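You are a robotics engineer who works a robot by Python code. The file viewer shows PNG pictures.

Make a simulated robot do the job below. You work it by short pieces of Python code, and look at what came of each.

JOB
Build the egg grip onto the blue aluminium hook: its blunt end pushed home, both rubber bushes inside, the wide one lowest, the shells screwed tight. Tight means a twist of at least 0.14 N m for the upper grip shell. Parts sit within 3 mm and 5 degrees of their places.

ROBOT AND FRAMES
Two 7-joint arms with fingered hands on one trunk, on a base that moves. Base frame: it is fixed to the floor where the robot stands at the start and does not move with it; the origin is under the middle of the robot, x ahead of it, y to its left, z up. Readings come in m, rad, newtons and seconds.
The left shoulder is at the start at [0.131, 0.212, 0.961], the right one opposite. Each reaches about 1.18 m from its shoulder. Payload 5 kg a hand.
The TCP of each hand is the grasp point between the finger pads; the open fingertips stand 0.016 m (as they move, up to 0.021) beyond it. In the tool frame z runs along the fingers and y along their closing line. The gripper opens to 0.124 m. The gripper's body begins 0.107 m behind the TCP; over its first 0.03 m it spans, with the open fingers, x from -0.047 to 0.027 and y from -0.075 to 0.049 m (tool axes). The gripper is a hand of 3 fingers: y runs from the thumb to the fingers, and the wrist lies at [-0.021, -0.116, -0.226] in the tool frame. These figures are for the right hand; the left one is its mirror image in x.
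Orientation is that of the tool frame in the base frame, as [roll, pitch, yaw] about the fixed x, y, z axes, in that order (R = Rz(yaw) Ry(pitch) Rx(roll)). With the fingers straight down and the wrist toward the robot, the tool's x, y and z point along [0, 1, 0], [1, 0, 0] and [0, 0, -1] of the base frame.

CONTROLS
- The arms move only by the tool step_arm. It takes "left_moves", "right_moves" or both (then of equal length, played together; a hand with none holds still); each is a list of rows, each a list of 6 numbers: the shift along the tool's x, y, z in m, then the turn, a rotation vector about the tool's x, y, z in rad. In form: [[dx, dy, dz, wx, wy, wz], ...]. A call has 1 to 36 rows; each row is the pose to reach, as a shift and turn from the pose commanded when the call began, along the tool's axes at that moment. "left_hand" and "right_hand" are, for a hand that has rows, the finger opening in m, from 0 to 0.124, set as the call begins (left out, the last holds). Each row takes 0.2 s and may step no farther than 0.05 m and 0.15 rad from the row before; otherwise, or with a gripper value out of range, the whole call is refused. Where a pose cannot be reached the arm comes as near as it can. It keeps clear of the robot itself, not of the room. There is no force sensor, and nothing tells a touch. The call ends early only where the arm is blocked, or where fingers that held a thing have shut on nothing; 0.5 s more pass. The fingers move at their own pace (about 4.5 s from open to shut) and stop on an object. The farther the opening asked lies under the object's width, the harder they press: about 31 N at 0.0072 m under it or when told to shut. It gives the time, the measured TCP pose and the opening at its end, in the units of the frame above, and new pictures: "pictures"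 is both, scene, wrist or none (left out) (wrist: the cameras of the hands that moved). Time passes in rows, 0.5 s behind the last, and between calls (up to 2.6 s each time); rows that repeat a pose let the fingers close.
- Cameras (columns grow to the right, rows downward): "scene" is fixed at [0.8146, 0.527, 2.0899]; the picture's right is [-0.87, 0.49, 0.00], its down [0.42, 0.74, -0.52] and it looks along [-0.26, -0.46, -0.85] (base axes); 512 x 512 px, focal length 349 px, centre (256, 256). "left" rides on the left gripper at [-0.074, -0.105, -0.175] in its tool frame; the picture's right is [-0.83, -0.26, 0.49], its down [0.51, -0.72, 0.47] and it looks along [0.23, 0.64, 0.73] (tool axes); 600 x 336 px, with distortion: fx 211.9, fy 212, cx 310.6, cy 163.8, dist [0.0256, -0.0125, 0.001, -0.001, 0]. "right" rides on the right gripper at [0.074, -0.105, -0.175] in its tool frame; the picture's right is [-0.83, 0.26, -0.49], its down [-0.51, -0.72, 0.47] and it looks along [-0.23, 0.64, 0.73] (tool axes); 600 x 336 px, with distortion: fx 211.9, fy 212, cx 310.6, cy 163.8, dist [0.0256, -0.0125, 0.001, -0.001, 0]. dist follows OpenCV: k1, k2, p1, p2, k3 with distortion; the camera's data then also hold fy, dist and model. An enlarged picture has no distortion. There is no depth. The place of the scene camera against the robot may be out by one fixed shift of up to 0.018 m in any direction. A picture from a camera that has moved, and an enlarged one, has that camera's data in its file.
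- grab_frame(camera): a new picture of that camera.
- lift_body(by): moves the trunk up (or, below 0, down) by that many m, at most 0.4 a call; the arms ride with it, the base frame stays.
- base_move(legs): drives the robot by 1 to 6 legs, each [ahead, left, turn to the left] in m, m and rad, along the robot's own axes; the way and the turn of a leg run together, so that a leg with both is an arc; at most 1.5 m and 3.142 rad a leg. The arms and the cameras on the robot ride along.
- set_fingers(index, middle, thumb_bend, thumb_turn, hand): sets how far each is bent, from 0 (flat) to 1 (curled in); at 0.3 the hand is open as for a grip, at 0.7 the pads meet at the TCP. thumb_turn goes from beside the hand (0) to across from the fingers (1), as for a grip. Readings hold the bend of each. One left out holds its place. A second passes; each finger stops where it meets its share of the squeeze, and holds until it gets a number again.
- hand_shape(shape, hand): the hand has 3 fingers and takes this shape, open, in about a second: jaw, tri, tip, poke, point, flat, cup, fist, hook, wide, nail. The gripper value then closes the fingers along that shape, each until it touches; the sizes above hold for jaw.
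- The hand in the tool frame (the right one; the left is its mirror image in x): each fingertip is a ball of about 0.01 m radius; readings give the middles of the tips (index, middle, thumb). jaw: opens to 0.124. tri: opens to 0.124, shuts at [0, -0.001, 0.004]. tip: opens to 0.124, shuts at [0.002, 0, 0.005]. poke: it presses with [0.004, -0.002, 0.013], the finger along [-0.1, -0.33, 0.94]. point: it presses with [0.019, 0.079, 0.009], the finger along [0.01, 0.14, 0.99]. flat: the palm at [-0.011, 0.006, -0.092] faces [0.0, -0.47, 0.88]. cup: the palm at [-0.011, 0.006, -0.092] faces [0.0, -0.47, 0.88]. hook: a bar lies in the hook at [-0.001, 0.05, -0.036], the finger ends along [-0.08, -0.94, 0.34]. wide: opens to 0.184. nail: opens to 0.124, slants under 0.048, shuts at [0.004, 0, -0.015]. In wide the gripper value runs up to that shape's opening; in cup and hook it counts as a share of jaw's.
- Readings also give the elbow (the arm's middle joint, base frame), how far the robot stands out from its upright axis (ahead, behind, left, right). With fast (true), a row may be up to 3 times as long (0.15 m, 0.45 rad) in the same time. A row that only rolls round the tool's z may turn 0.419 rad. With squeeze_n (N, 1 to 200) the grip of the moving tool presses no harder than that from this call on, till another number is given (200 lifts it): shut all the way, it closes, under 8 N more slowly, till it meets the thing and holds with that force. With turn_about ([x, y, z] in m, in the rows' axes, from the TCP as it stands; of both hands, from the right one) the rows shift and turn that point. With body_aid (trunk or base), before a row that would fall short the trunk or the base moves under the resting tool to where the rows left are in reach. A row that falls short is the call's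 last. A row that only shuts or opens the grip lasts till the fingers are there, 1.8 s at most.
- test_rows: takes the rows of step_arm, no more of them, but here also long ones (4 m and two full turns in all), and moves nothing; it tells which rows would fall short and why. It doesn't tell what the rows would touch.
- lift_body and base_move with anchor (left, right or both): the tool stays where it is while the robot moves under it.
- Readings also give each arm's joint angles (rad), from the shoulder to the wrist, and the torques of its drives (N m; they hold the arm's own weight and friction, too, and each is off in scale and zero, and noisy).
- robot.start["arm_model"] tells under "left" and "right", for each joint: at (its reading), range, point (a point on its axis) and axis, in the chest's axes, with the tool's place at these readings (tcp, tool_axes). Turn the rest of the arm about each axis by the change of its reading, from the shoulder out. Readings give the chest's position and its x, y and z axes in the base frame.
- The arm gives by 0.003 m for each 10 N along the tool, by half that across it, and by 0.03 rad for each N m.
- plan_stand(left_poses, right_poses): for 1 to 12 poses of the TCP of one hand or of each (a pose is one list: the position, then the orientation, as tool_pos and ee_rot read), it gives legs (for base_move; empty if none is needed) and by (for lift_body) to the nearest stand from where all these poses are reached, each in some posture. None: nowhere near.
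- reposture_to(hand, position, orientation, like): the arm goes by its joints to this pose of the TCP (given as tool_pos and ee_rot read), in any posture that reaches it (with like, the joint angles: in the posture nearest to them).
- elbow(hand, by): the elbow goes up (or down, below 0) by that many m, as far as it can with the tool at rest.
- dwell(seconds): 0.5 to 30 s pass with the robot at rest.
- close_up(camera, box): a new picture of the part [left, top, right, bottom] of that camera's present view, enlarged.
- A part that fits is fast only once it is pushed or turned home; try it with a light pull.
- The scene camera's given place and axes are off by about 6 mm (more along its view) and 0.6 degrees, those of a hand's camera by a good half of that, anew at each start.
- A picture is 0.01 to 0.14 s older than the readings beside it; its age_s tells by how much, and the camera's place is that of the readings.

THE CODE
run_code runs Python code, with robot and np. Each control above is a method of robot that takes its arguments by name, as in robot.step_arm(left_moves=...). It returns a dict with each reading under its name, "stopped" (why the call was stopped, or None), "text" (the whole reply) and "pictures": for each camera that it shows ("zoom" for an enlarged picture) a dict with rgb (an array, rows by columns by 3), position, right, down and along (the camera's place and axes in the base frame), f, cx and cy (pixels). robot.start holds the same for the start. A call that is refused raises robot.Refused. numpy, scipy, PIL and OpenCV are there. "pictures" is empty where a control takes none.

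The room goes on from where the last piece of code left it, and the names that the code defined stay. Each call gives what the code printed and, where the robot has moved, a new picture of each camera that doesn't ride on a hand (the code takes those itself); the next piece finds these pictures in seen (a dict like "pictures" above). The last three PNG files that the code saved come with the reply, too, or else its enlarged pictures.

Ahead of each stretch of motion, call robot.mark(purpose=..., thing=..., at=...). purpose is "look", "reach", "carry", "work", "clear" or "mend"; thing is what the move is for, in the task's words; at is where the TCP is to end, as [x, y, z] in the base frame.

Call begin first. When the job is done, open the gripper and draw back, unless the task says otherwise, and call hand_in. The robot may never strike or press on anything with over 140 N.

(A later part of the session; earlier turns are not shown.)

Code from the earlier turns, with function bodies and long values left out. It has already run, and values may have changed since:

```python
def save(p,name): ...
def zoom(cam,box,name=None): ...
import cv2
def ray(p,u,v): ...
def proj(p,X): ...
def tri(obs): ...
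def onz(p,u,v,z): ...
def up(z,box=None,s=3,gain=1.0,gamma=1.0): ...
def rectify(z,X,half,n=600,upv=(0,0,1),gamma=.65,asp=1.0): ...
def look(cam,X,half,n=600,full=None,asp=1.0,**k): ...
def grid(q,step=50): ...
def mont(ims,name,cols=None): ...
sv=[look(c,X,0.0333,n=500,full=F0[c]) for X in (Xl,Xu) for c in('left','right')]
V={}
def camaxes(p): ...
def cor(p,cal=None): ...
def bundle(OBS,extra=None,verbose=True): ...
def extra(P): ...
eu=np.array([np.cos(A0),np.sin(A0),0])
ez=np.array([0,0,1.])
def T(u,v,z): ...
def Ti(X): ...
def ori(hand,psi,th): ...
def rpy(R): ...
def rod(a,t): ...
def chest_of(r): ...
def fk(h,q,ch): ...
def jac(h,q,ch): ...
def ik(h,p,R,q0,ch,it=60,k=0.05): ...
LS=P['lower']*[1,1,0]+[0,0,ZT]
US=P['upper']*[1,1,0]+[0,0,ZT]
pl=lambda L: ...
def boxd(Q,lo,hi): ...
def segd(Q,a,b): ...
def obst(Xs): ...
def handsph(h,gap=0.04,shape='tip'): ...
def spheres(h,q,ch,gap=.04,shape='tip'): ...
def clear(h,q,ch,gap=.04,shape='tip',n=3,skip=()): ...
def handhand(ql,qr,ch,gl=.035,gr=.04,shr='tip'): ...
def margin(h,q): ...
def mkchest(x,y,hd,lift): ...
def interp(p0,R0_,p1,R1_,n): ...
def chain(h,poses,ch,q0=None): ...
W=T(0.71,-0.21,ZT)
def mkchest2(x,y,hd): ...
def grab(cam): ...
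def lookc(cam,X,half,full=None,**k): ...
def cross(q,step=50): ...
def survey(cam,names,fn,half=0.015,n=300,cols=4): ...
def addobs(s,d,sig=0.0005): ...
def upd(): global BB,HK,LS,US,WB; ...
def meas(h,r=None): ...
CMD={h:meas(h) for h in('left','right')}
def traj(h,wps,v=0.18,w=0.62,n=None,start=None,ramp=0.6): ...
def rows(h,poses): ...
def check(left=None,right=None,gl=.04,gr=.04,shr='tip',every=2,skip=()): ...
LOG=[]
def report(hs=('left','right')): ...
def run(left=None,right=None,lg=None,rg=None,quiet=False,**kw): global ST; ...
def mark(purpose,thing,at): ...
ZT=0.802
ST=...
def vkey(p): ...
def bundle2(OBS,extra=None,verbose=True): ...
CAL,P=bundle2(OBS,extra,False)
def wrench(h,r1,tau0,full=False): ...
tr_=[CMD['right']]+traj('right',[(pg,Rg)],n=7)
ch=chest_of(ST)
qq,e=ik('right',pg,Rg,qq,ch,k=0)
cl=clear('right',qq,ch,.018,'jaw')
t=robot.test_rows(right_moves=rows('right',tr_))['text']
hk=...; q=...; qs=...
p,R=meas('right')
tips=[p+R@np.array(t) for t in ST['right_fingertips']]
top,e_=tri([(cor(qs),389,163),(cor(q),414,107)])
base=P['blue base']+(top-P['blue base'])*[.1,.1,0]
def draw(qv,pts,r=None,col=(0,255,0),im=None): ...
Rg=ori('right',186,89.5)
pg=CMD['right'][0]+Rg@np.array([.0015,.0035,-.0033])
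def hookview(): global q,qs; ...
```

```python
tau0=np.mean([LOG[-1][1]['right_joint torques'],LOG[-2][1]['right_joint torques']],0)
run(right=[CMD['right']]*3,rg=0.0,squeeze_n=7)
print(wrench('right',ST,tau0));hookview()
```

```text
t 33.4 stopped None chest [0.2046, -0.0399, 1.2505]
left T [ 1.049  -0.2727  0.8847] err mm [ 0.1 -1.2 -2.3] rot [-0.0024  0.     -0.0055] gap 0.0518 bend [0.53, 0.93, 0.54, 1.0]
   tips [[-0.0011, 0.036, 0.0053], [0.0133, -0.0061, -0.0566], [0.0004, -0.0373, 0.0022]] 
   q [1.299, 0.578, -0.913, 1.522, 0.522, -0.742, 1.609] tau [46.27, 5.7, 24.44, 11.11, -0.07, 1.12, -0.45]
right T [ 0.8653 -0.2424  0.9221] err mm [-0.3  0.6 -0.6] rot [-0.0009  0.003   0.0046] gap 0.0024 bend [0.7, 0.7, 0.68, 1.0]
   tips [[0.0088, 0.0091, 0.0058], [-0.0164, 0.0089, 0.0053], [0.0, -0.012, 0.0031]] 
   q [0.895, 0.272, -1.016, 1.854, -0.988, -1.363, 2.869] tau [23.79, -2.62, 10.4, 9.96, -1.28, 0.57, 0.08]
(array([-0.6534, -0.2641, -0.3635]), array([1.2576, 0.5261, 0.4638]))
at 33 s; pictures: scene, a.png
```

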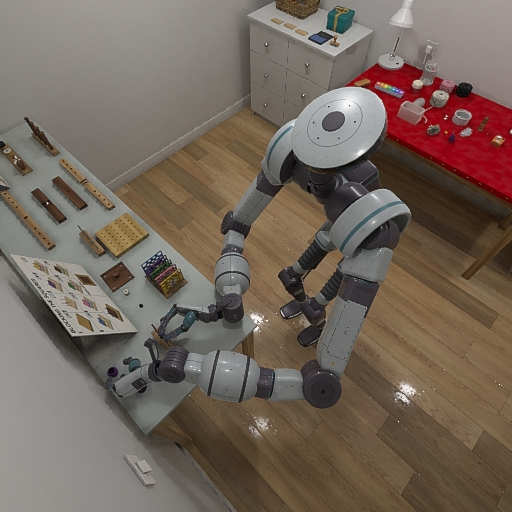

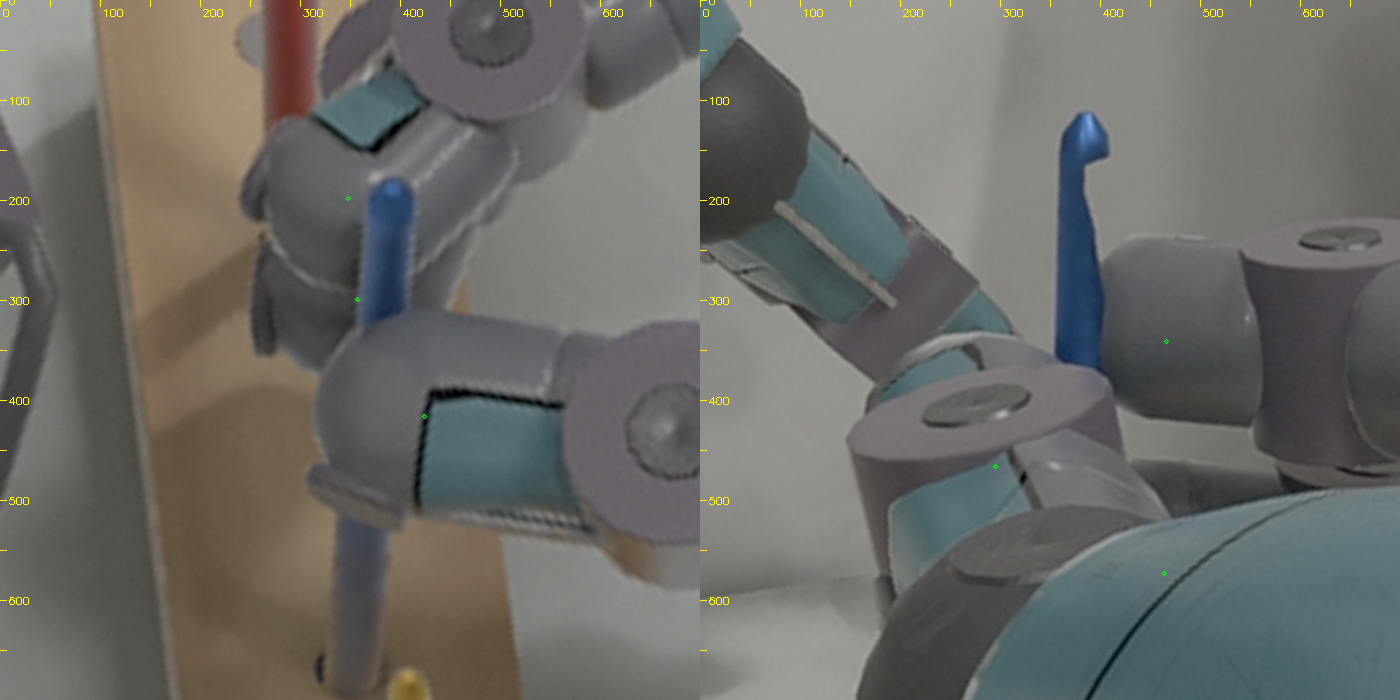

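```python
mark('carry','blue aluminium hook',W+.125*ez)
dh=T(-.035,-.01,1)
pgr=CMD['right'][0].copy();pgr_meas=meas('right')[0]
run(right=traj('right',[(pgr+dh*.02,Rg)],n=4))
print(wrench('right',ST,tau0));hk=hk+dh*.02;hookview()
```

```text
t 34.5 stopped None chest [0.2047, -0.0399, 1.2505]
left T [ 1.0491 -0.2726  0.8846] err mm [ 0.2 -1.2 -2.4] rot [-0.0024  0.     -0.0035] gap 0.0518 bend [0.53, 0.93, 0.54, 1.0]
   tips [[-0.0011, 0.036, 0.0053], [0.0133, -0.0061, -0.0566], [0.0004, -0.0373, 0.0022]] 
   q [1.299, 0.578, -0.913, 1.522, 0.522, -0.742, 1.609] tau [46.42, 4.79, 25.27, 11.6, -0.18, 1.12, -0.5]
right T [ 0.8669 -0.2445  0.9438] err mm [ 2.  -1.4  1.1] rot [-0.001   0.004   0.0046] gap 0.0023 bend [0.7, 0.7, 0.68, 1.0]
   tips [[0.0088, 0.0091, 0.0058], [-0.0164, 0.0089, 0.0053], [0.0, -0.012, 0.0031]] 
   q [0.901, 0.269, -0.997, 1.887, -0.97, -1.372, 2.824] tau [25.11, -3.39, 10.51, 10.47, -1.23, 0.58, 0.15]
(array([-0.0936, -0.2096,  0.0576]), array([1.2714, 0.5311, 0.4631]))
at 35 s; pictures: scene, a.png
```

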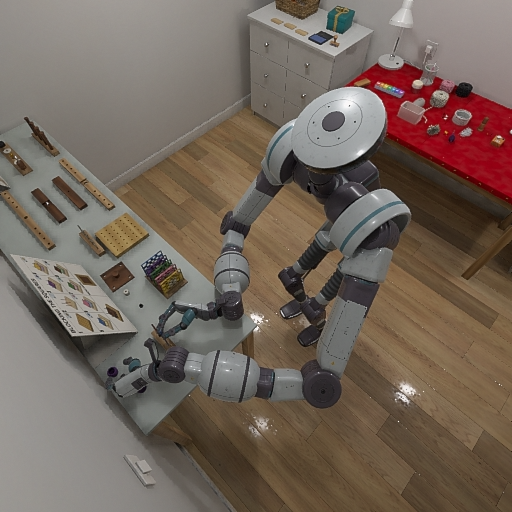

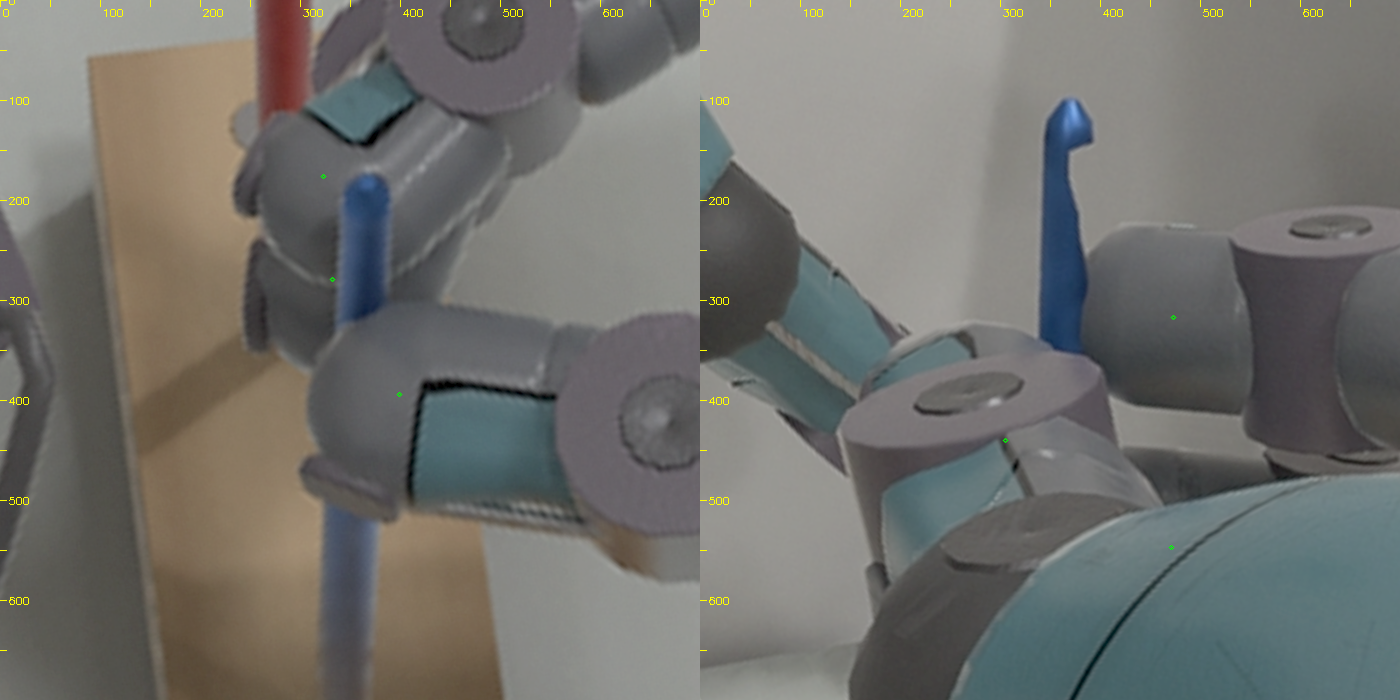

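```python
bx=[270,178,320,206]
za=zoom('right',bx)
ST=robot.dwell(seconds=1.5);report(['right'])
zb_=zoom('right',bx)
mont([za,zb_],'b.png');hookview()
```

```text
t 36.0 stopped None chest [0.2046, -0.0399, 1.2505]
right T [ 0.8668 -0.2446  0.9438] err mm [ 1.8 -1.4  1.1] rot [-0.0009  0.003   0.0046] gap 0.0015 bend [0.7, 0.7, 0.69, 1.0]
   tips [[0.0087, 0.009, 0.0045], [-0.0164, 0.0089, 0.0053], [0.0, -0.012, 0.0031]] 
   q [0.901, 0.269, -0.997, 1.887, -0.97, -1.37, 2.826] tau [24.22, -3.65, 10.14, 9.99, -1.36, 0.71, 0.11]
at 36 s; pictures: scene, b.png, a.png
```

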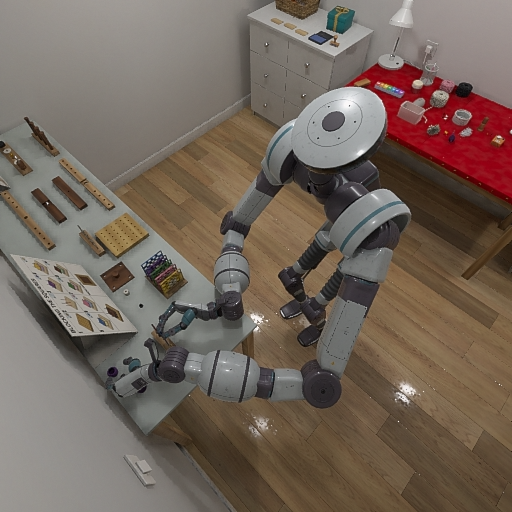

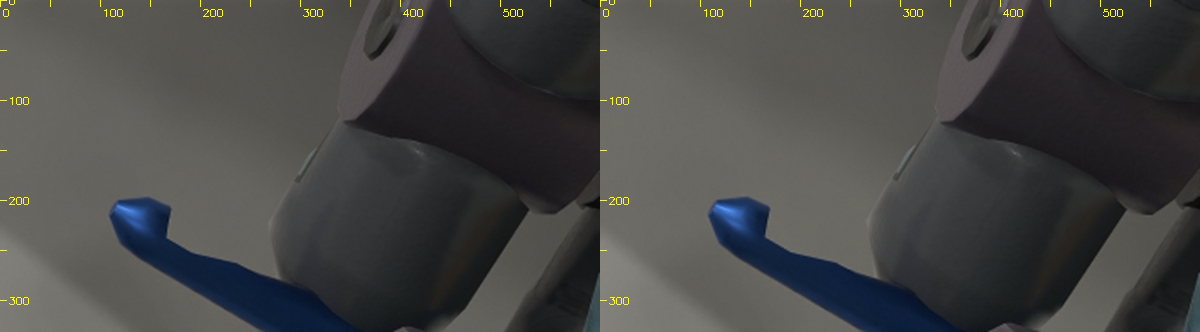

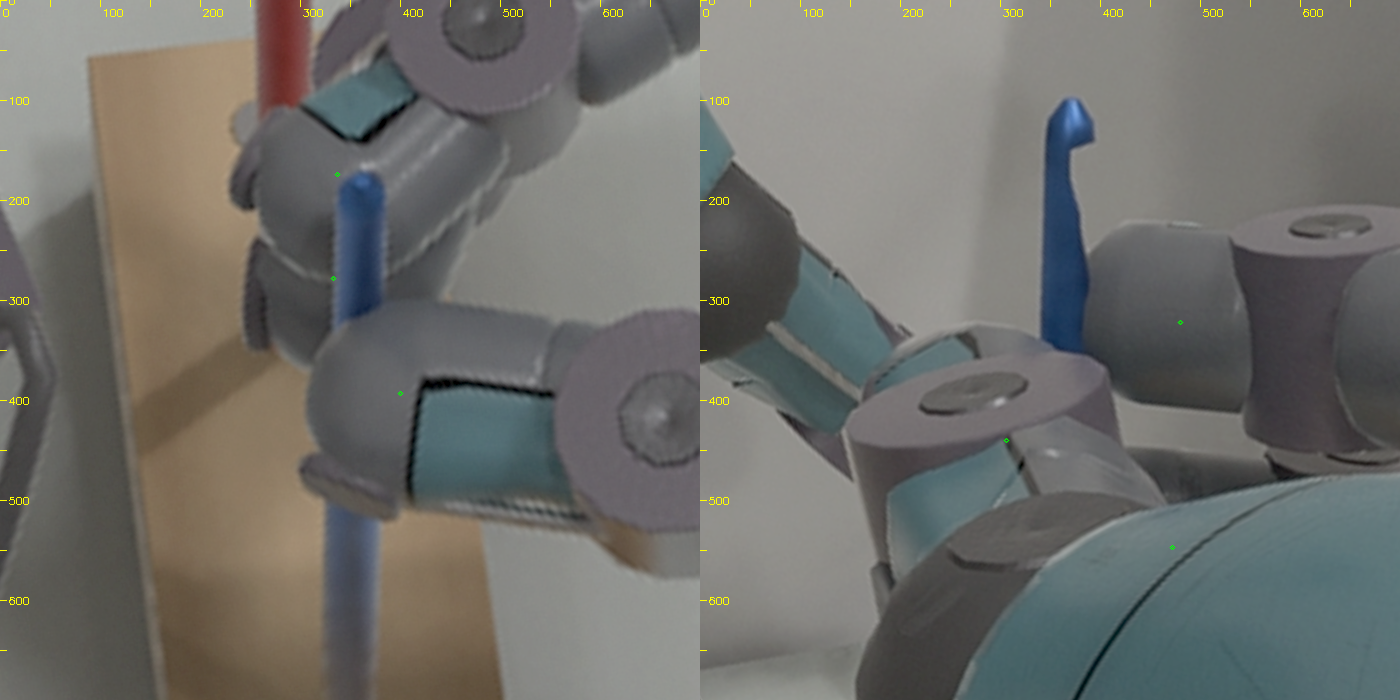

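```python
def purple(im):
    a=im.astype(float)+1;return (a[...,2]/a[...,1]+a[...,0]/a[...,1])/2
def profile(qv,c,zs,thr=1.2):
    m=cv2.GaussianBlur(purple(qv['rgb']),(0,0),1)>thr
    from scipy import ndimage as ni
    lab,n=ni.label(m);m=ni.binary_fill_holes(lab==np.argmax(np.bincount(lab.ravel())[1:])+1)
    ys,xs=np.nonzero(m);qc=cor(qv);dx=(xs.min()+xs.max())/2-proj(qc,c+.02*ez)[0]
    a=np.linspace(0,2*np.pi,72);out=[]
    for z in zs:
        best=0
        for r in np.arange(.002,.022,.0001):
            uv=proj(qc,c+np.stack([r*np.cos(a),r*np.sin(a),0*a+z],1))+[dx,0];u=np.clip(np.round(uv).astype(int),0,m.shape[0]-1)
            if m[u[:,1],u[:,0]].all():best=r
            else:break
        out.append(round(best*1000,1))
    return out
zs=np.arange(0,.0341,.002)
print(list(np.round(zs*1000)))
for qv in sv[:2]:print('lower',[float(x) for x in profile(qv,LS,zs)])
print('upper',[float(x) for x in profile(sv[2],US,zs)])
ql_=lookc('left',LS+.018*ez,0.03,n=600);qr_=lookc('right',US+.016*ez,0.03,n=600);qs2=lookc('scene',LS+.018*ez,0.03,n=600,gamma=.45)
print('upper',[float(x) for x in profile(qr_,US,zs)])
mont([ql_,qr_,qs2],'a.png')
```

```text
[np.float64(0.0), np.float64(2.0), np.float64(4.0), np.float64(6.0), np.float64(8.0), np.float64(10.0), np.float64(12.0), np.float64(14.0), np.float64(16.0), np.float64(18.0), np.float64(20.0), np.float64(22.0), np.float64(24.0), np.float64(26.0), np.float64(28.0), np.float64(30.0), np.float64(32.0), np.float64(34.0)]
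lower [10.5, 12.0, 12.9, 13.6, 14.4, 15.4, 16.1, 16.3, 16.7, 17.1, 17.3, 17.4, 17.5, 17.2, 15.8, 14.7, 14.4, 12.6]
lower [12.1, 12.9, 14.0, 14.8, 15.6, 16.0, 16.4, 16.8, 17.1, 17.3, 17.5, 17.7, 17.7, 16.4, 15.5, 14.7, 13.5, 10.8]
upper [17.3, 17.3, 17.2, 17.0, 16.8, 16.5, 16.0, 15.6, 15.0, 14.4, 13.7, 12.8, 11.8, 10.7, 9.3, 7.9, 5.6, 2.7]
upper [11.6, 11.5, 11.5, 11.5, 11.6, 11.5, 11.5, 11.0, 10.6, 10.0, 9.4, 8.5, 7.6, 6.7, 5.5, 4.2, 2.7, 0.0]
at 36 s; pictures: a.png
```

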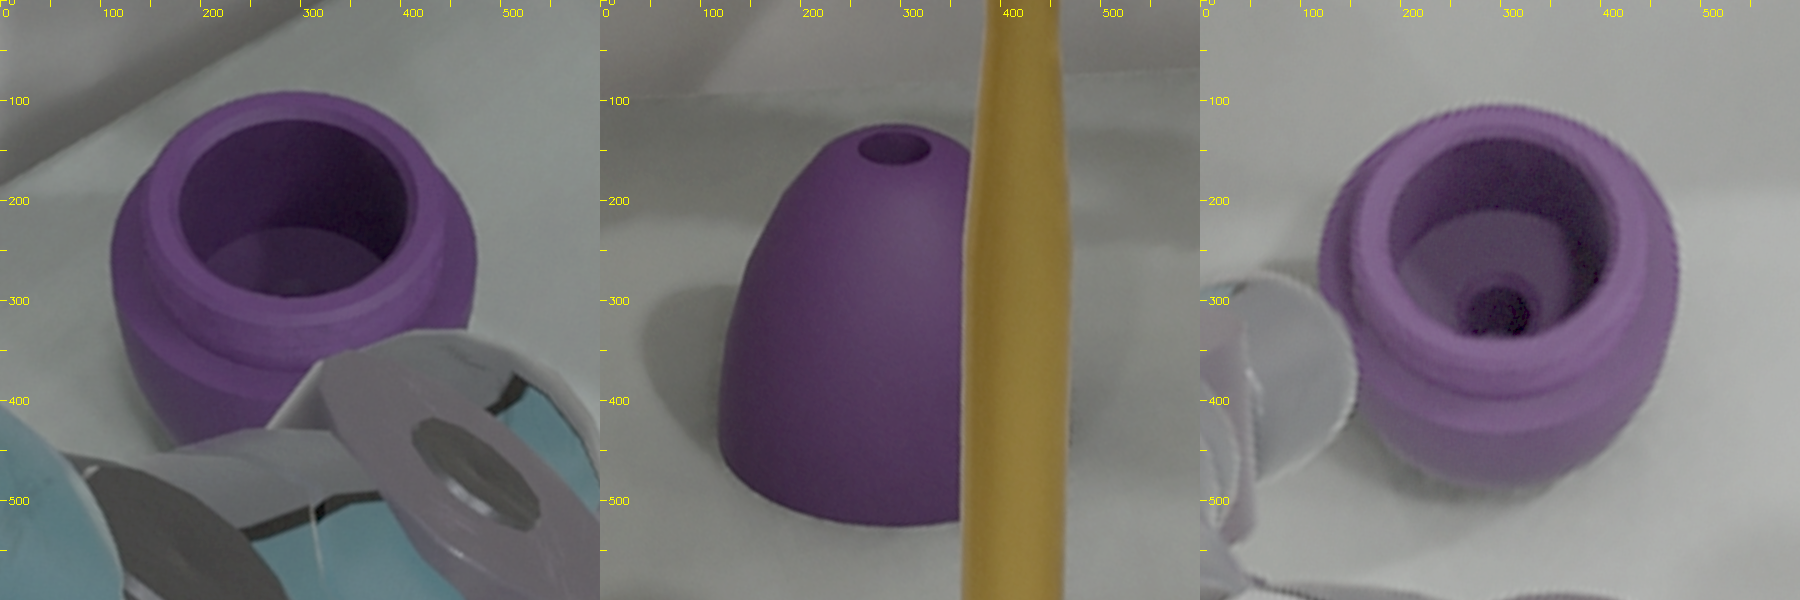

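```python
Lb=grab('left');Rb=grab('right')
o,d=ray(cor(Lb),407,81);Xs=o+d*(1.134-o@eu)/(d@eu);print(Ti(Xs))
w1=lookc('left',Xs,.06,n=500,gamma=.9);w2=lookc('right',Xs,.06,n=500,gamma=.9)
pl_,Rl_=meas('left')
w3=lookc('scene',pl_+Rl_@np.array([0,.04,-.03]),.05,n=500)
mont([w1,w2,draw(w3,[pl_+Rl_@np.array(ST['left_fingertips'][0])],.009)],'a.png')
wr=pl_+Rl_@np.array([.021,-.116,-.226]);print(Ti(wr))
w4=lookc('scene',wr,.15,n=700);w5=lookc('right',wr,.15,n=700)
mont([draw(w4,[wr],.056),draw(w5,[wr],.056)],'b.png')
ch=chest_of(ST);ql=np.array(ST['left_joint angles']);print([Ti(a) for a in fk('left',ql,ch)[3][4:]],[Ti(a) for a in fk('left',ql,ch)[2][3:]])
```

```text
[ 1.134  -0.3527  1.0034]
[ 0.9058 -0.1057  1.0135]
[array([-0.5558,  0.8211, -0.1303]), array([-0.7214, -0.5542, -0.4152]), array([-0.6889,  0.5128,  0.5124])] [array([0.6359, 0.243 , 0.9761]), array([0.7402, 0.1412, 0.974 ]), array([ 0.9071, -0.1054,  1.0131]), array([ 0.945 , -0.1336,  0.9849])]
at 36 s; pictures: a.png, b.png
```

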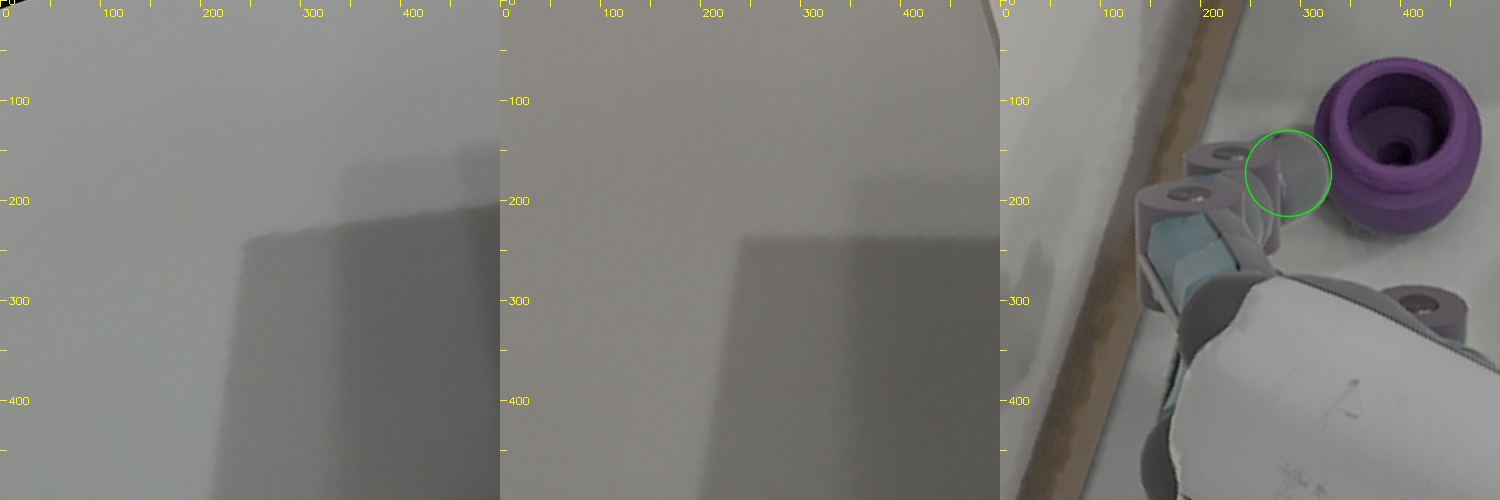

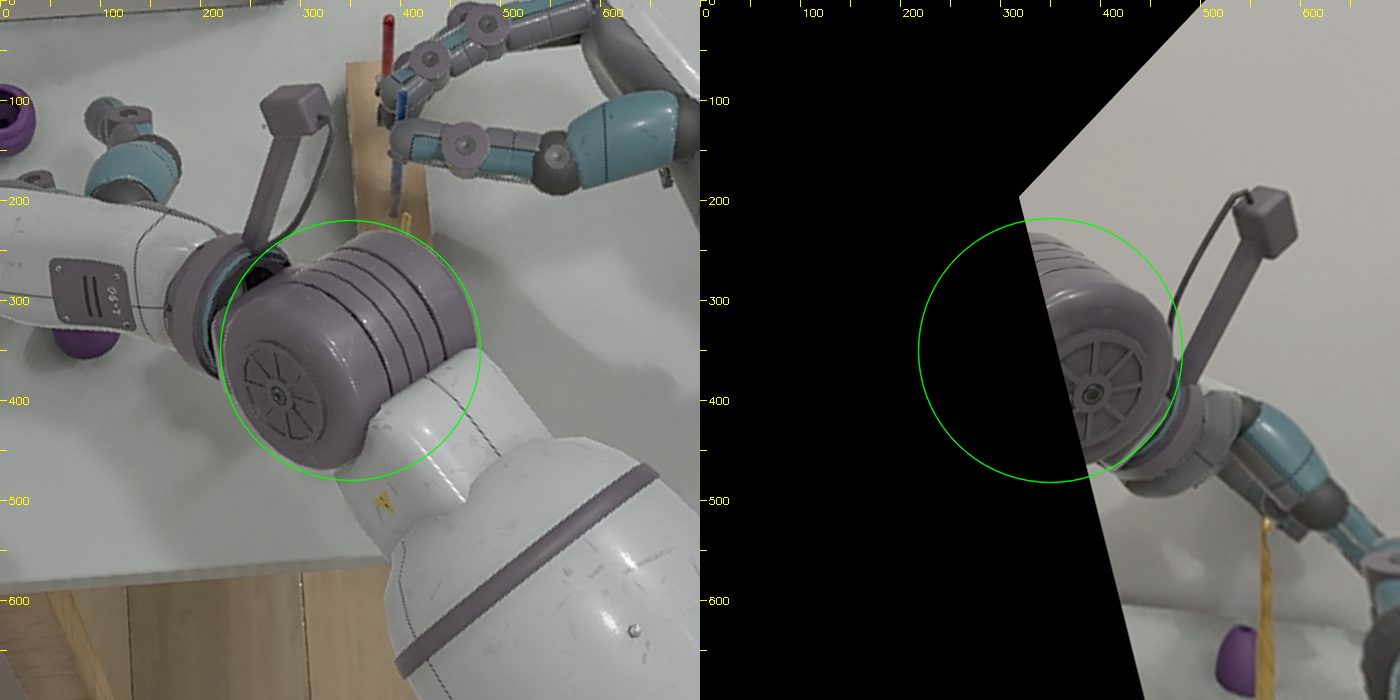

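```python
X,e_=tri([(cor(w1),245,241),(cor(w2),239,236)]);print('wall',Ti(X),e_)
for n,a,b in [('plate TL back',(97,58),(66,238)),('plate TR back',(314,60),(213,74))]:
    X,e_=tri([(cor(V['switch','left']),*a),(cor(V['switch','scene']),*b)]);print(n,Ti(X),e_)
print('BL',Ti(P['tab BL']))
def toolplane(qv,uv,h,x):
    p,R=meas(h);o,d=ray(cor(qv),*uv);o=R.T@(o-p);d=R.T@d;return o+d*(x-o[0])/d[0]
for uv,x in[((137,203),-.022),((137,295),.006),((188,196),-.022),((230,155),-.019),((143,460),.02)]:
    t=toolplane(w3,uv,'left',x);print(t,Ti(pl_+Rl_@t))
```

```text
wall [ 1.1296 -0.348   1.0069] [0. 0.]
plate TL back [1.1298 0.1032 1.1453] [0.0002 0.0002]
plate TR back [1.1308 0.0181 1.1449] [0.0007 0.0007]
BL [ 1.1168 -0.0704  0.8009]
[-0.022   0.0609 -0.0602] [ 1.1043 -0.2316  0.9401]
[ 0.006   0.0607 -0.0441] [ 1.1032 -0.2261  0.9083]
[-0.022   0.0515 -0.0543] [ 1.0957 -0.2375  0.9364]
[-0.019   0.0459 -0.0272] [ 1.0931 -0.2571  0.9167]
[ 0.02    0.0533 -0.0865] [ 1.0895 -0.1863  0.9247]
at 36 s; pictures: none, as the robot has not moved
```

```python
OFF={'left':T(0,-.0008,-.0017),'right':T(.0005,-.0003,-.0005)}
RL=ori('left',100,50)
gl=LS+.017*ez-RL@np.array([0,-.0007,.0035])-OFF['left']
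mark('reach','lower grip shell',gl)
tl=traj('left',[(gl+.02*ez-RL[:,2]*.02,RL),(gl,RL)],v=.06)
check(left=tl,gl=.043,gr=.005,shr='jaw',every=4)
tauL=np.mean([l[1]['left_joint torques'] for l in LOG[-6:]],0)
run(left=tl,lg=0.044)
print(wrench('left',ST,tauL))
def tipsw(h):
    p,R=meas(h);return [p+R@np.array(t) for t in ST[h+'_fingertips']]
a=lookc('scene',LS+.02*ez,.06,n=600);b=lookc('left',LS+.02*ez,.06,n=600);c=lookc('right',LS+.02*ez,.06,n=600)
mont([draw(x,tipsw('left')+[LS+.033*ez]) for x in(a,b,c)],'b.png');hookview();save(up(grab('right'),s=1.5),'c.png')
```

```text
0  l [ 1.05  -0.272  0.886] e0.000 m(0.97, 1) [(0.034, 'wall', 'index'), (0.046, 'yel', 'fore0.00')] (0.083, 'fore0.00', 'thumb')
4  l [ 1.069 -0.291  0.859] e0.000 m(0.9, 1) [(0.015, 'wall', 'index'), (0.024, 'yel', 'fore0.00')] (0.06, 'fore0.00', 'thumb')
8  l [ 1.072 -0.308  0.825] e0.000 m(0.84, 1) [(0.007, 'yel', 'fore0.00'), (0.012, 'wall', 'index')] (0.039, 'fore0.00', 'thumb')
9  l [ 1.072 -0.308  0.823] e0.000 m(0.83, 1) [(0.007, 'yel', 'fore0.00'), (0.011, 'table', 'thumb')] (0.039, 'fore0.00', 'thumb')
{'left': array([ 1.25,  0.43, -0.85,  1.34,  0.44, -0.67,  1.54]), 'right': array([ 0.9 ,  0.27, -1.  ,  1.89, -0.97, -1.37,  2.83])}
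every row is in reach
left fingertips at the last pose, as now bent (base frame): [[1.149, 0.011, 0.818], [1.088, 0.044, 0.848], [1.083, -0.019, 0.82]]
t 38.5 stopped None chest [0.2047, -0.0399, 1.2502]
left T [ 1.0709 -0.309   0.8216] err mm [-1.5 -0.8 -1.3] rot [-0.0014  0.0001 -0.0039] gap 0.0438 bend [0.55, 0.93, 0.56, 1.0]
   tips [[0.0001, 0.032, 0.005], [0.0133, -0.0061, -0.0566], [-0.0004, -0.0326, 0.0037]] 
   q [1.286, 0.461, -0.93, 1.337, 0.445, -0.646, 1.609] tau [48.78, 3.22, 22.96, 12.83, -0.29, 1.24, -0.41]
right T [ 0.8669 -0.2446  0.9439] err mm [ 1.9 -1.5  1.2] rot [-0.0009  0.003   0.0046] gap 0.001 bend [0.7, 0.7, 0.69, 1.0]
   tips [[0.0087, 0.009, 0.0045], [-0.0164, 0.0089, 0.0053], [0.0, -0.012, 0.0031]] 
   q [0.902, 0.269, -0.997, 1.887, -0.97, -1.372, 2.826] tau [24.12, -3.18, 10.27, 10.42, -1.26, 0.72, 0.13]
(array([-0.2424, -1.6562,  0.2729]), array([1.7462, 1.5358, 1.0402]))
at 38 s; pictures: scene, b.png, a.png, c.png
```

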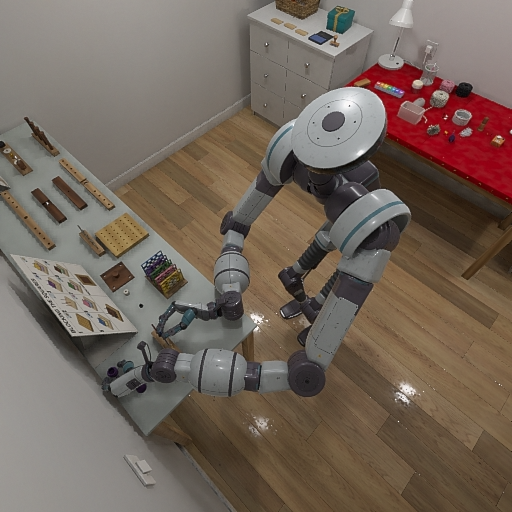

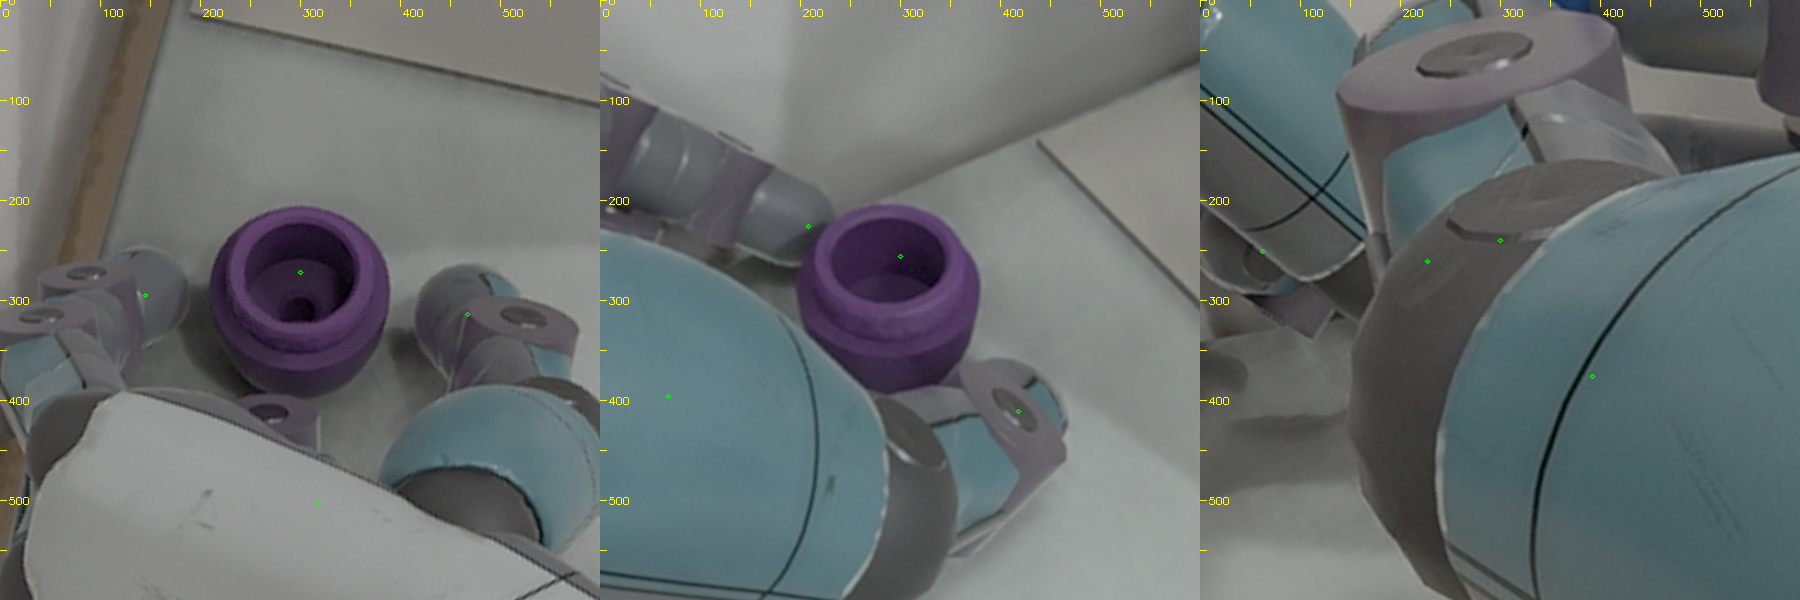

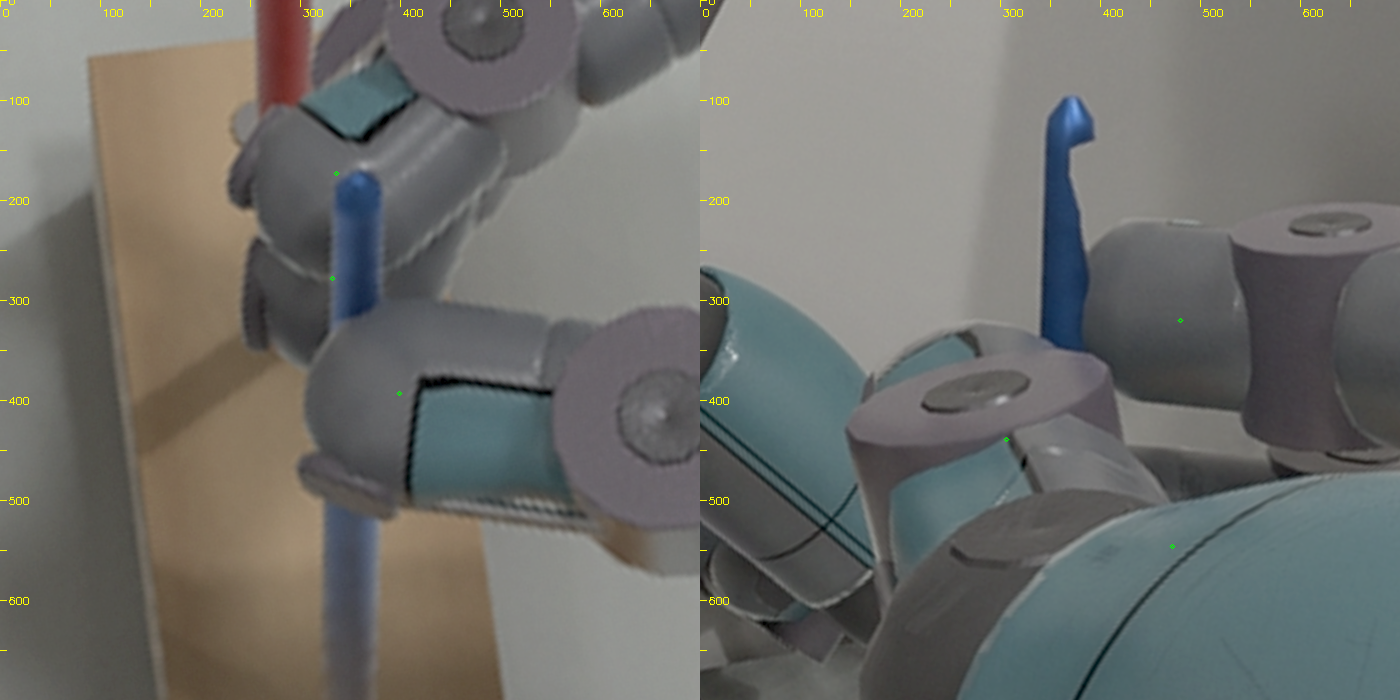

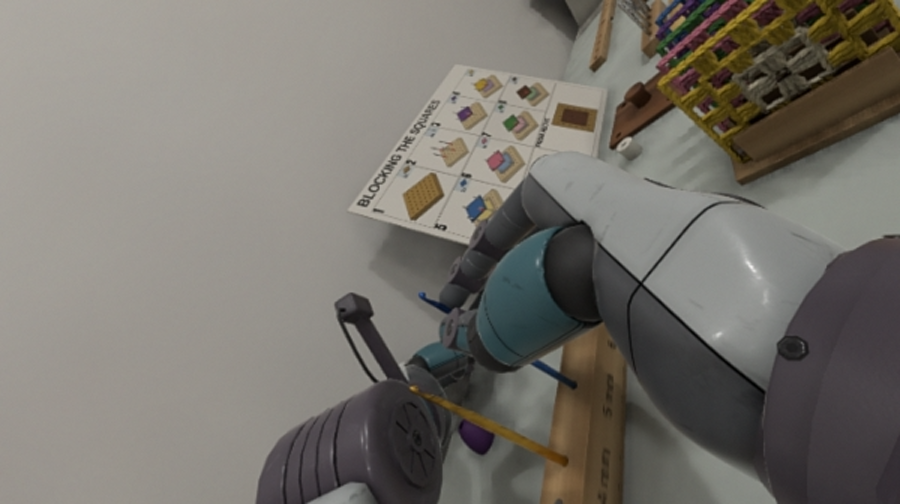

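```python
tauL=ST['left_joint torques']
run(left=[CMD['left']]*3,lg=0.0,squeeze_n=12)
print(wrench('left',ST,tauL))
a=lookc('scene',LS+.02*ez,.045,n=600);b=lookc('left',LS+.02*ez,.045,n=600)
mont([draw(x,tipsw('left')+[LS+.033*ez]) for x in(a,b)],'b.png')
zl0=zoom('left',[270,190,370,246],'a.png')
W=T(.71,-.21,ZT);RLW=ori('left',72,50)
glW=W+RLW@(RL.T@(gl+OFF['left']-LS))-OFF['left']
tl=traj('left',[(gl+T(-.002,.008,.025),RL),(T(1.035,-.22,.895),ori('left',95,50)),(T(.95,-.125,.895),ori('left',88,50)),(T(.82,-.122,.885),ori('left',80,50)),(glW+T(.004,.01,.025),RLW),(glW+.004*ez,RLW)],v=.15)
RH=ori('right',250,89.5)
p0=CMD['right'][0]
ph=W+.175*ez-RH[:,2]*.004
tr_=traj('right',[(p0+T(0,0,.028),Rg),(T(.80,-.265,.98),ori('right',205,89.5)),(ph+T(.01,-.03,.003),ori('right',243,89.5)),(ph,RH)],n=len(tl)-4)
tr_+= [tr_[-1]]*4
EXTRA={'upper':(US+.0*ez,US+.016*ez,.0175)}
check(left=tl,right=tr_,gl=.035,gr=.005,shr='jaw',every=2,skip=('table',))
```

```text
t 40.3 stopped None chest [0.2047, -0.0399, 1.2502]
left T [ 1.071  -0.3088  0.8217] err mm [-1.5 -0.6 -1.2] rot [-0.0014  0.0001 -0.0039] gap 0.03 bend [0.59, 0.99, 0.61, 1.0]
   tips [[-0.0005, 0.0247, 0.0047], [0.0133, -0.0048, -0.0686], [0.0003, -0.0235, 0.0028]] 
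   q [1.286, 0.461, -0.93, 1.339, 0.445, -0.646, 1.609] tau [49.36, 3.39, 21.7, 12.91, -0.2, 1.23, -0.38]
right T [ 0.8669 -0.2446  0.9438] err mm [ 1.9 -1.5  1.1] rot [-0.0009  0.003   0.0046] gap 0.001 bend [0.7, 0.7, 0.69, 1.0]
   tips [[0.009, 0.0077, 0.0052], [-0.0149, 0.0083, 0.005], [0.0003, -0.0122, 0.0039]] 
   q [0.902, 0.269, -0.997, 1.887, -0.97, -1.372, 2.826] tau [24.78, -3.27, 10.03, 10.24, -1.27, 0.68, 0.16]
(array([-0.1039, -0.7184, -0.5645]), array([1.7438, 1.5381, 1.0373]))
0  l [ 1.072 -0.307  0.828] e0.000 m(0.86, 1) [(0.007, 'yel', 'fore0.00'), (0.015, 'wall', 'index')] r [ 0.865 -0.243  0.947] e0.000 m(0.2, 6) [(0.017, 'red', 'mid'), (0.032, 'yel', 'thumb')] (0.039, 'fore0.00', 'thumb')
2  l [ 1.067 -0.289  0.861] e0.000 m(0.91, 1) [(0.021, 'wall', 'index'), (0.026, 'yel', 'fore0.00')] r [ 0.86  -0.245  0.974] e0.000 m(0.29, 6) [(0.018, 'red', 'mid'), (0.04, 'yel', 'thumb')] (0.058, 'fore0.00', 'thumb')
4  l [ 1.047 -0.243  0.89 ] e0.000 m(0.96, 3) [(0.038, 'wall', 'index'), (0.058, 'upper', 'thumb')] r [ 0.827 -0.259  0.979] e0.000 m(0.33, 6) [(0.032, 'red', 'mid'), (0.069, 'yel', 'thumb')] (0.125, 'cam', 'thumb')
6  l [ 1.019 -0.193  0.895] e0.000 m(0.86, 3) [(0.052, 'upper', 'index'), (0.064, 'wall', 'index')] r [ 0.797 -0.265  0.98 ] e0.000 m(0.33, 3) [(0.057, 'red', 'mid'), (0.067, 'squares', 'palm')] (0.172, 'cam', 'thumb')
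8  l [ 0.985 -0.146  0.895] e0.000 m(0.77, 3) [(0.068, 'upper', 'index'), (0.078, 'rack', 'thumb')] r [ 0.774 -0.264  0.98 ] e0.000 m(0.28, 3) [(0.057, 'squares', 'palm'), (0.079, 'red', 'mid')] (0.203, 'thumb', 'mid')
10  l [ 0.933 -0.124  0.895] e0.000 m(0.65, 3) [(0.055, 'yel', 'thumb'), (0.056, 'rack', 'thumb')] r [ 0.753 -0.26   0.98 ] e0.000 m(0.26, 3) [(0.051, 'squares', 'palm'), (0.099, 'red', 'mid')] (0.191, 'thumb', 'mid')
12  l [ 0.875 -0.123  0.891] e0.000 m(0.53, 3) [(0.047, 'yel', 'index'), (0.052, 'rack', 'index')] r [ 0.735 -0.253  0.98 ] e0.000 m(0.27, 3) [(0.049, 'squares', 'palm'), (0.118, 'red', 'mid')] (0.164, 'thumb', 'mid')
14  l [ 0.817 -0.122  0.885] e0.000 m(0.43, 3) [(0.047, 'rack', 'index'), (0.049, 'yel', 'index')] r [ 0.718 -0.243  0.98 ] e0.000 m(0.29, 3) [(0.045, 'squares', 'palm'), (0.136, 'red', 'mid')] (0.14, 'thumb', 'mid')
16  l [ 0.766 -0.145  0.875] e0.000 m(0.36, 3) [(0.067, 'rack', 'mid'), (0.071, 'yel', 'index')] r [ 0.71  -0.217  0.977] e0.000 m(0.3, 3) [(0.055, 'squares', 'palm'), (0.142, 'yel', 'mid')] (0.097, 'thumb', 'mid')
18  l [ 0.725 -0.183  0.858] e0.000 m(0.33, 3) [(0.08, 'rack', 'mid'), (0.088, 'yel', 'index')] r [ 0.709 -0.214  0.977] e0.000 m(0.31, 3) [(0.056, 'squares', 'palm'), (0.143, 'red', 'mid')] (0.068, 'index', 'mid')
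20  l [ 0.712 -0.205  0.831] e0.000 m(0.35, 3) [(0.084, 'rack', 'mid'), (0.097, 'yel', 'index')] r [ 0.709 -0.214  0.977] e0.000 m(0.31, 3) [(0.056, 'squares', 'palm'), (0.143, 'red', 'mid')] (0.07, 'palm', 'mid')
21  l [ 0.711 -0.207  0.827] e0.000 m(0.36, 3) [(0.083, 'rack', 'mid'), (0.097, 'yel', 'index')] r [ 0.709 -0.214  0.977] e0.000 m(0.31, 3) [(0.056, 'squares', 'palm'), (0.143, 'red', 'mid')] (0.071, 'palm', 'mid')
{'left': array([ 0.84,  0.92, -0.86,  2.16,  0.65, -0.6 ,  1.35]), 'right': array([ 0.75,  0.8 , -0.77,  2.21,  0.15, -0.21,  2.17])}
every row is in reach
left fingertips at the last pose, as now bent (base frame): [[0.765, -0.008, 0.823], [0.738, 0.058, 0.86], [0.716, -0.004, 0.824]]
right fingertips at the last pose, as now bent (base frame): [[0.749, -0.005, 0.986], [0.749, -0.005, 0.962], [0.728, -0.005, 0.977]]
at 40 s; pictures: scene, b.png, a.png
```

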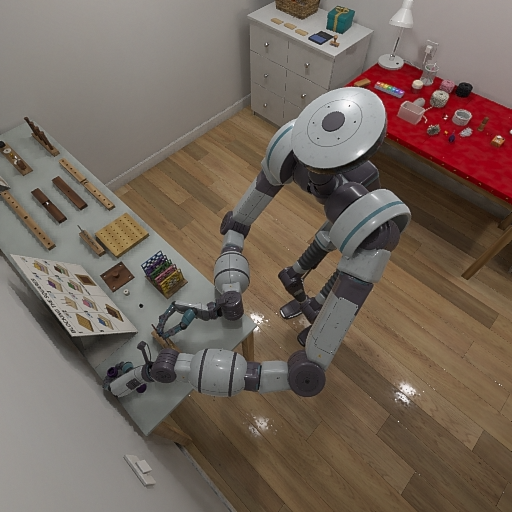

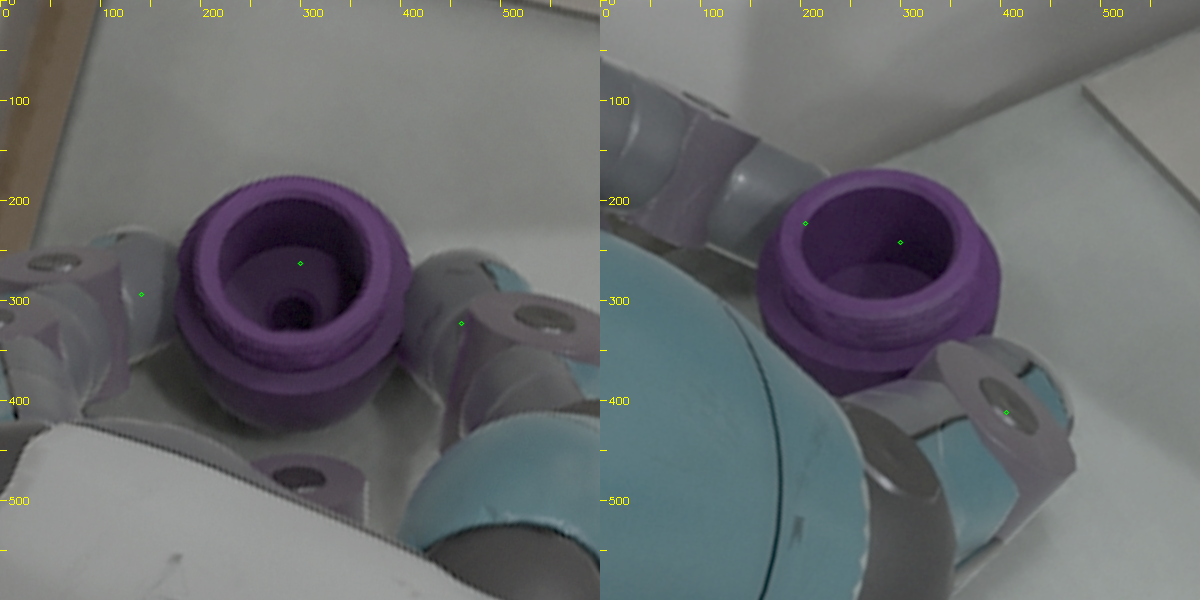

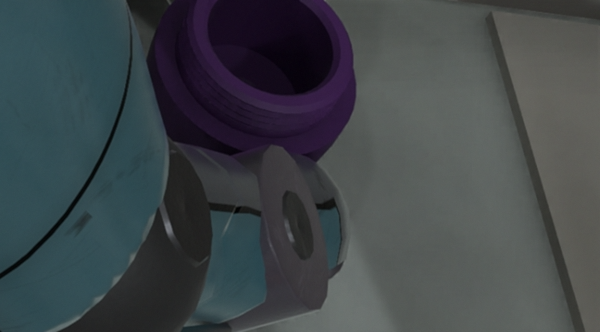

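```python
hookview()
zl0=zoom('left',[270,175,370,231],'b.png')
```

```text
at 40 s; pictures: a.png, b.png
```

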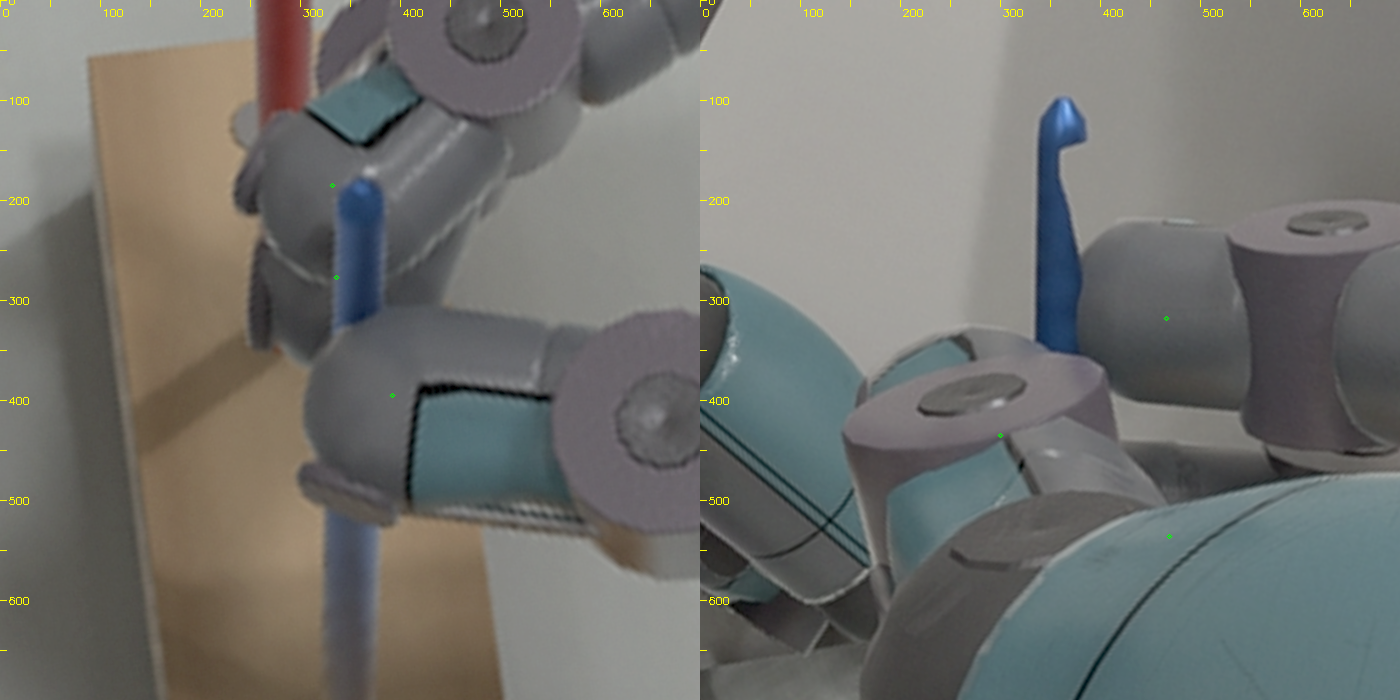

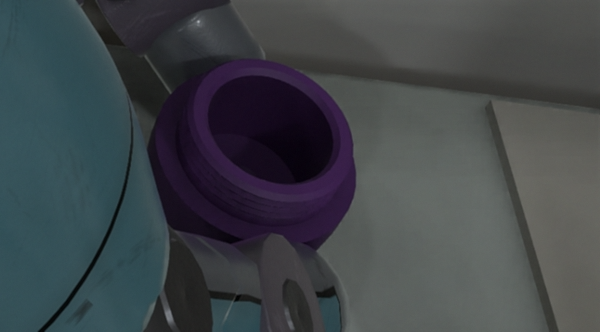

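```python
mark('carry','lower grip shell and blue aluminium hook',glW)
za=zoom('right',bx)
tl=traj('left',[(gl+T(-.002,.008,.025),RL),(T(1.035,-.22,.895),ori('left',95,50)),(T(.96,-.125,.89),ori('left',88,50))],v=.15)
tr_=traj('right',[(p0+T(-.001,0,.024),Rg)],n=4)
run(left=tl,right=tr_)
hk=hk+T(-.001,0,.024);hookview()
zb_=zoom('right',bx);zl1=zoom('left',[270,175,370,231]);mont([za,zb_,zl0,zl1],'b.png',2)
c=lookc('right',hk-.06*ez,.09,n=700);save(c,'c.png')
```

```text
t 43.1 stopped None chest [0.2047, -0.0399, 1.2501]
left T [ 0.9587 -0.126   0.8879] err mm [-1.3 -1.  -2.1] rot [ 0.0027 -0.0004  0.0003] gap 0.03 bend [0.59, 1.0, 0.61, 1.0]
   tips [[-0.0005, 0.0247, 0.0047], [0.013, -0.0025, -0.0712], [0.0003, -0.0235, 0.0028]] 
   q [1.22, 0.974, -0.965, 1.794, 0.899, -0.543, 1.374] tau [37.26, 14.54, 26.03, 8.48, 0.07, 1.37, -0.44]
right T [ 0.8646 -0.2439  0.966 ] err mm [ 0.6 -0.8 -0.7] rot [-0.0018  0.0028 -0.0014] gap 0.001 bend [0.7, 0.7, 0.69, 1.0]
   tips [[0.0095, 0.0095, 0.005], [-0.0153, 0.0093, 0.0039], [0.0003, -0.0122, 0.0039]] 
   q [0.923, 0.265, -0.991, 1.923, -0.946, -1.401, 2.782] tau [25.55, -3.67, 10.73, 10.64, -1.31, 0.63, 0.05]
at 43 s; pictures: scene, a.png, b.png, c.png
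```

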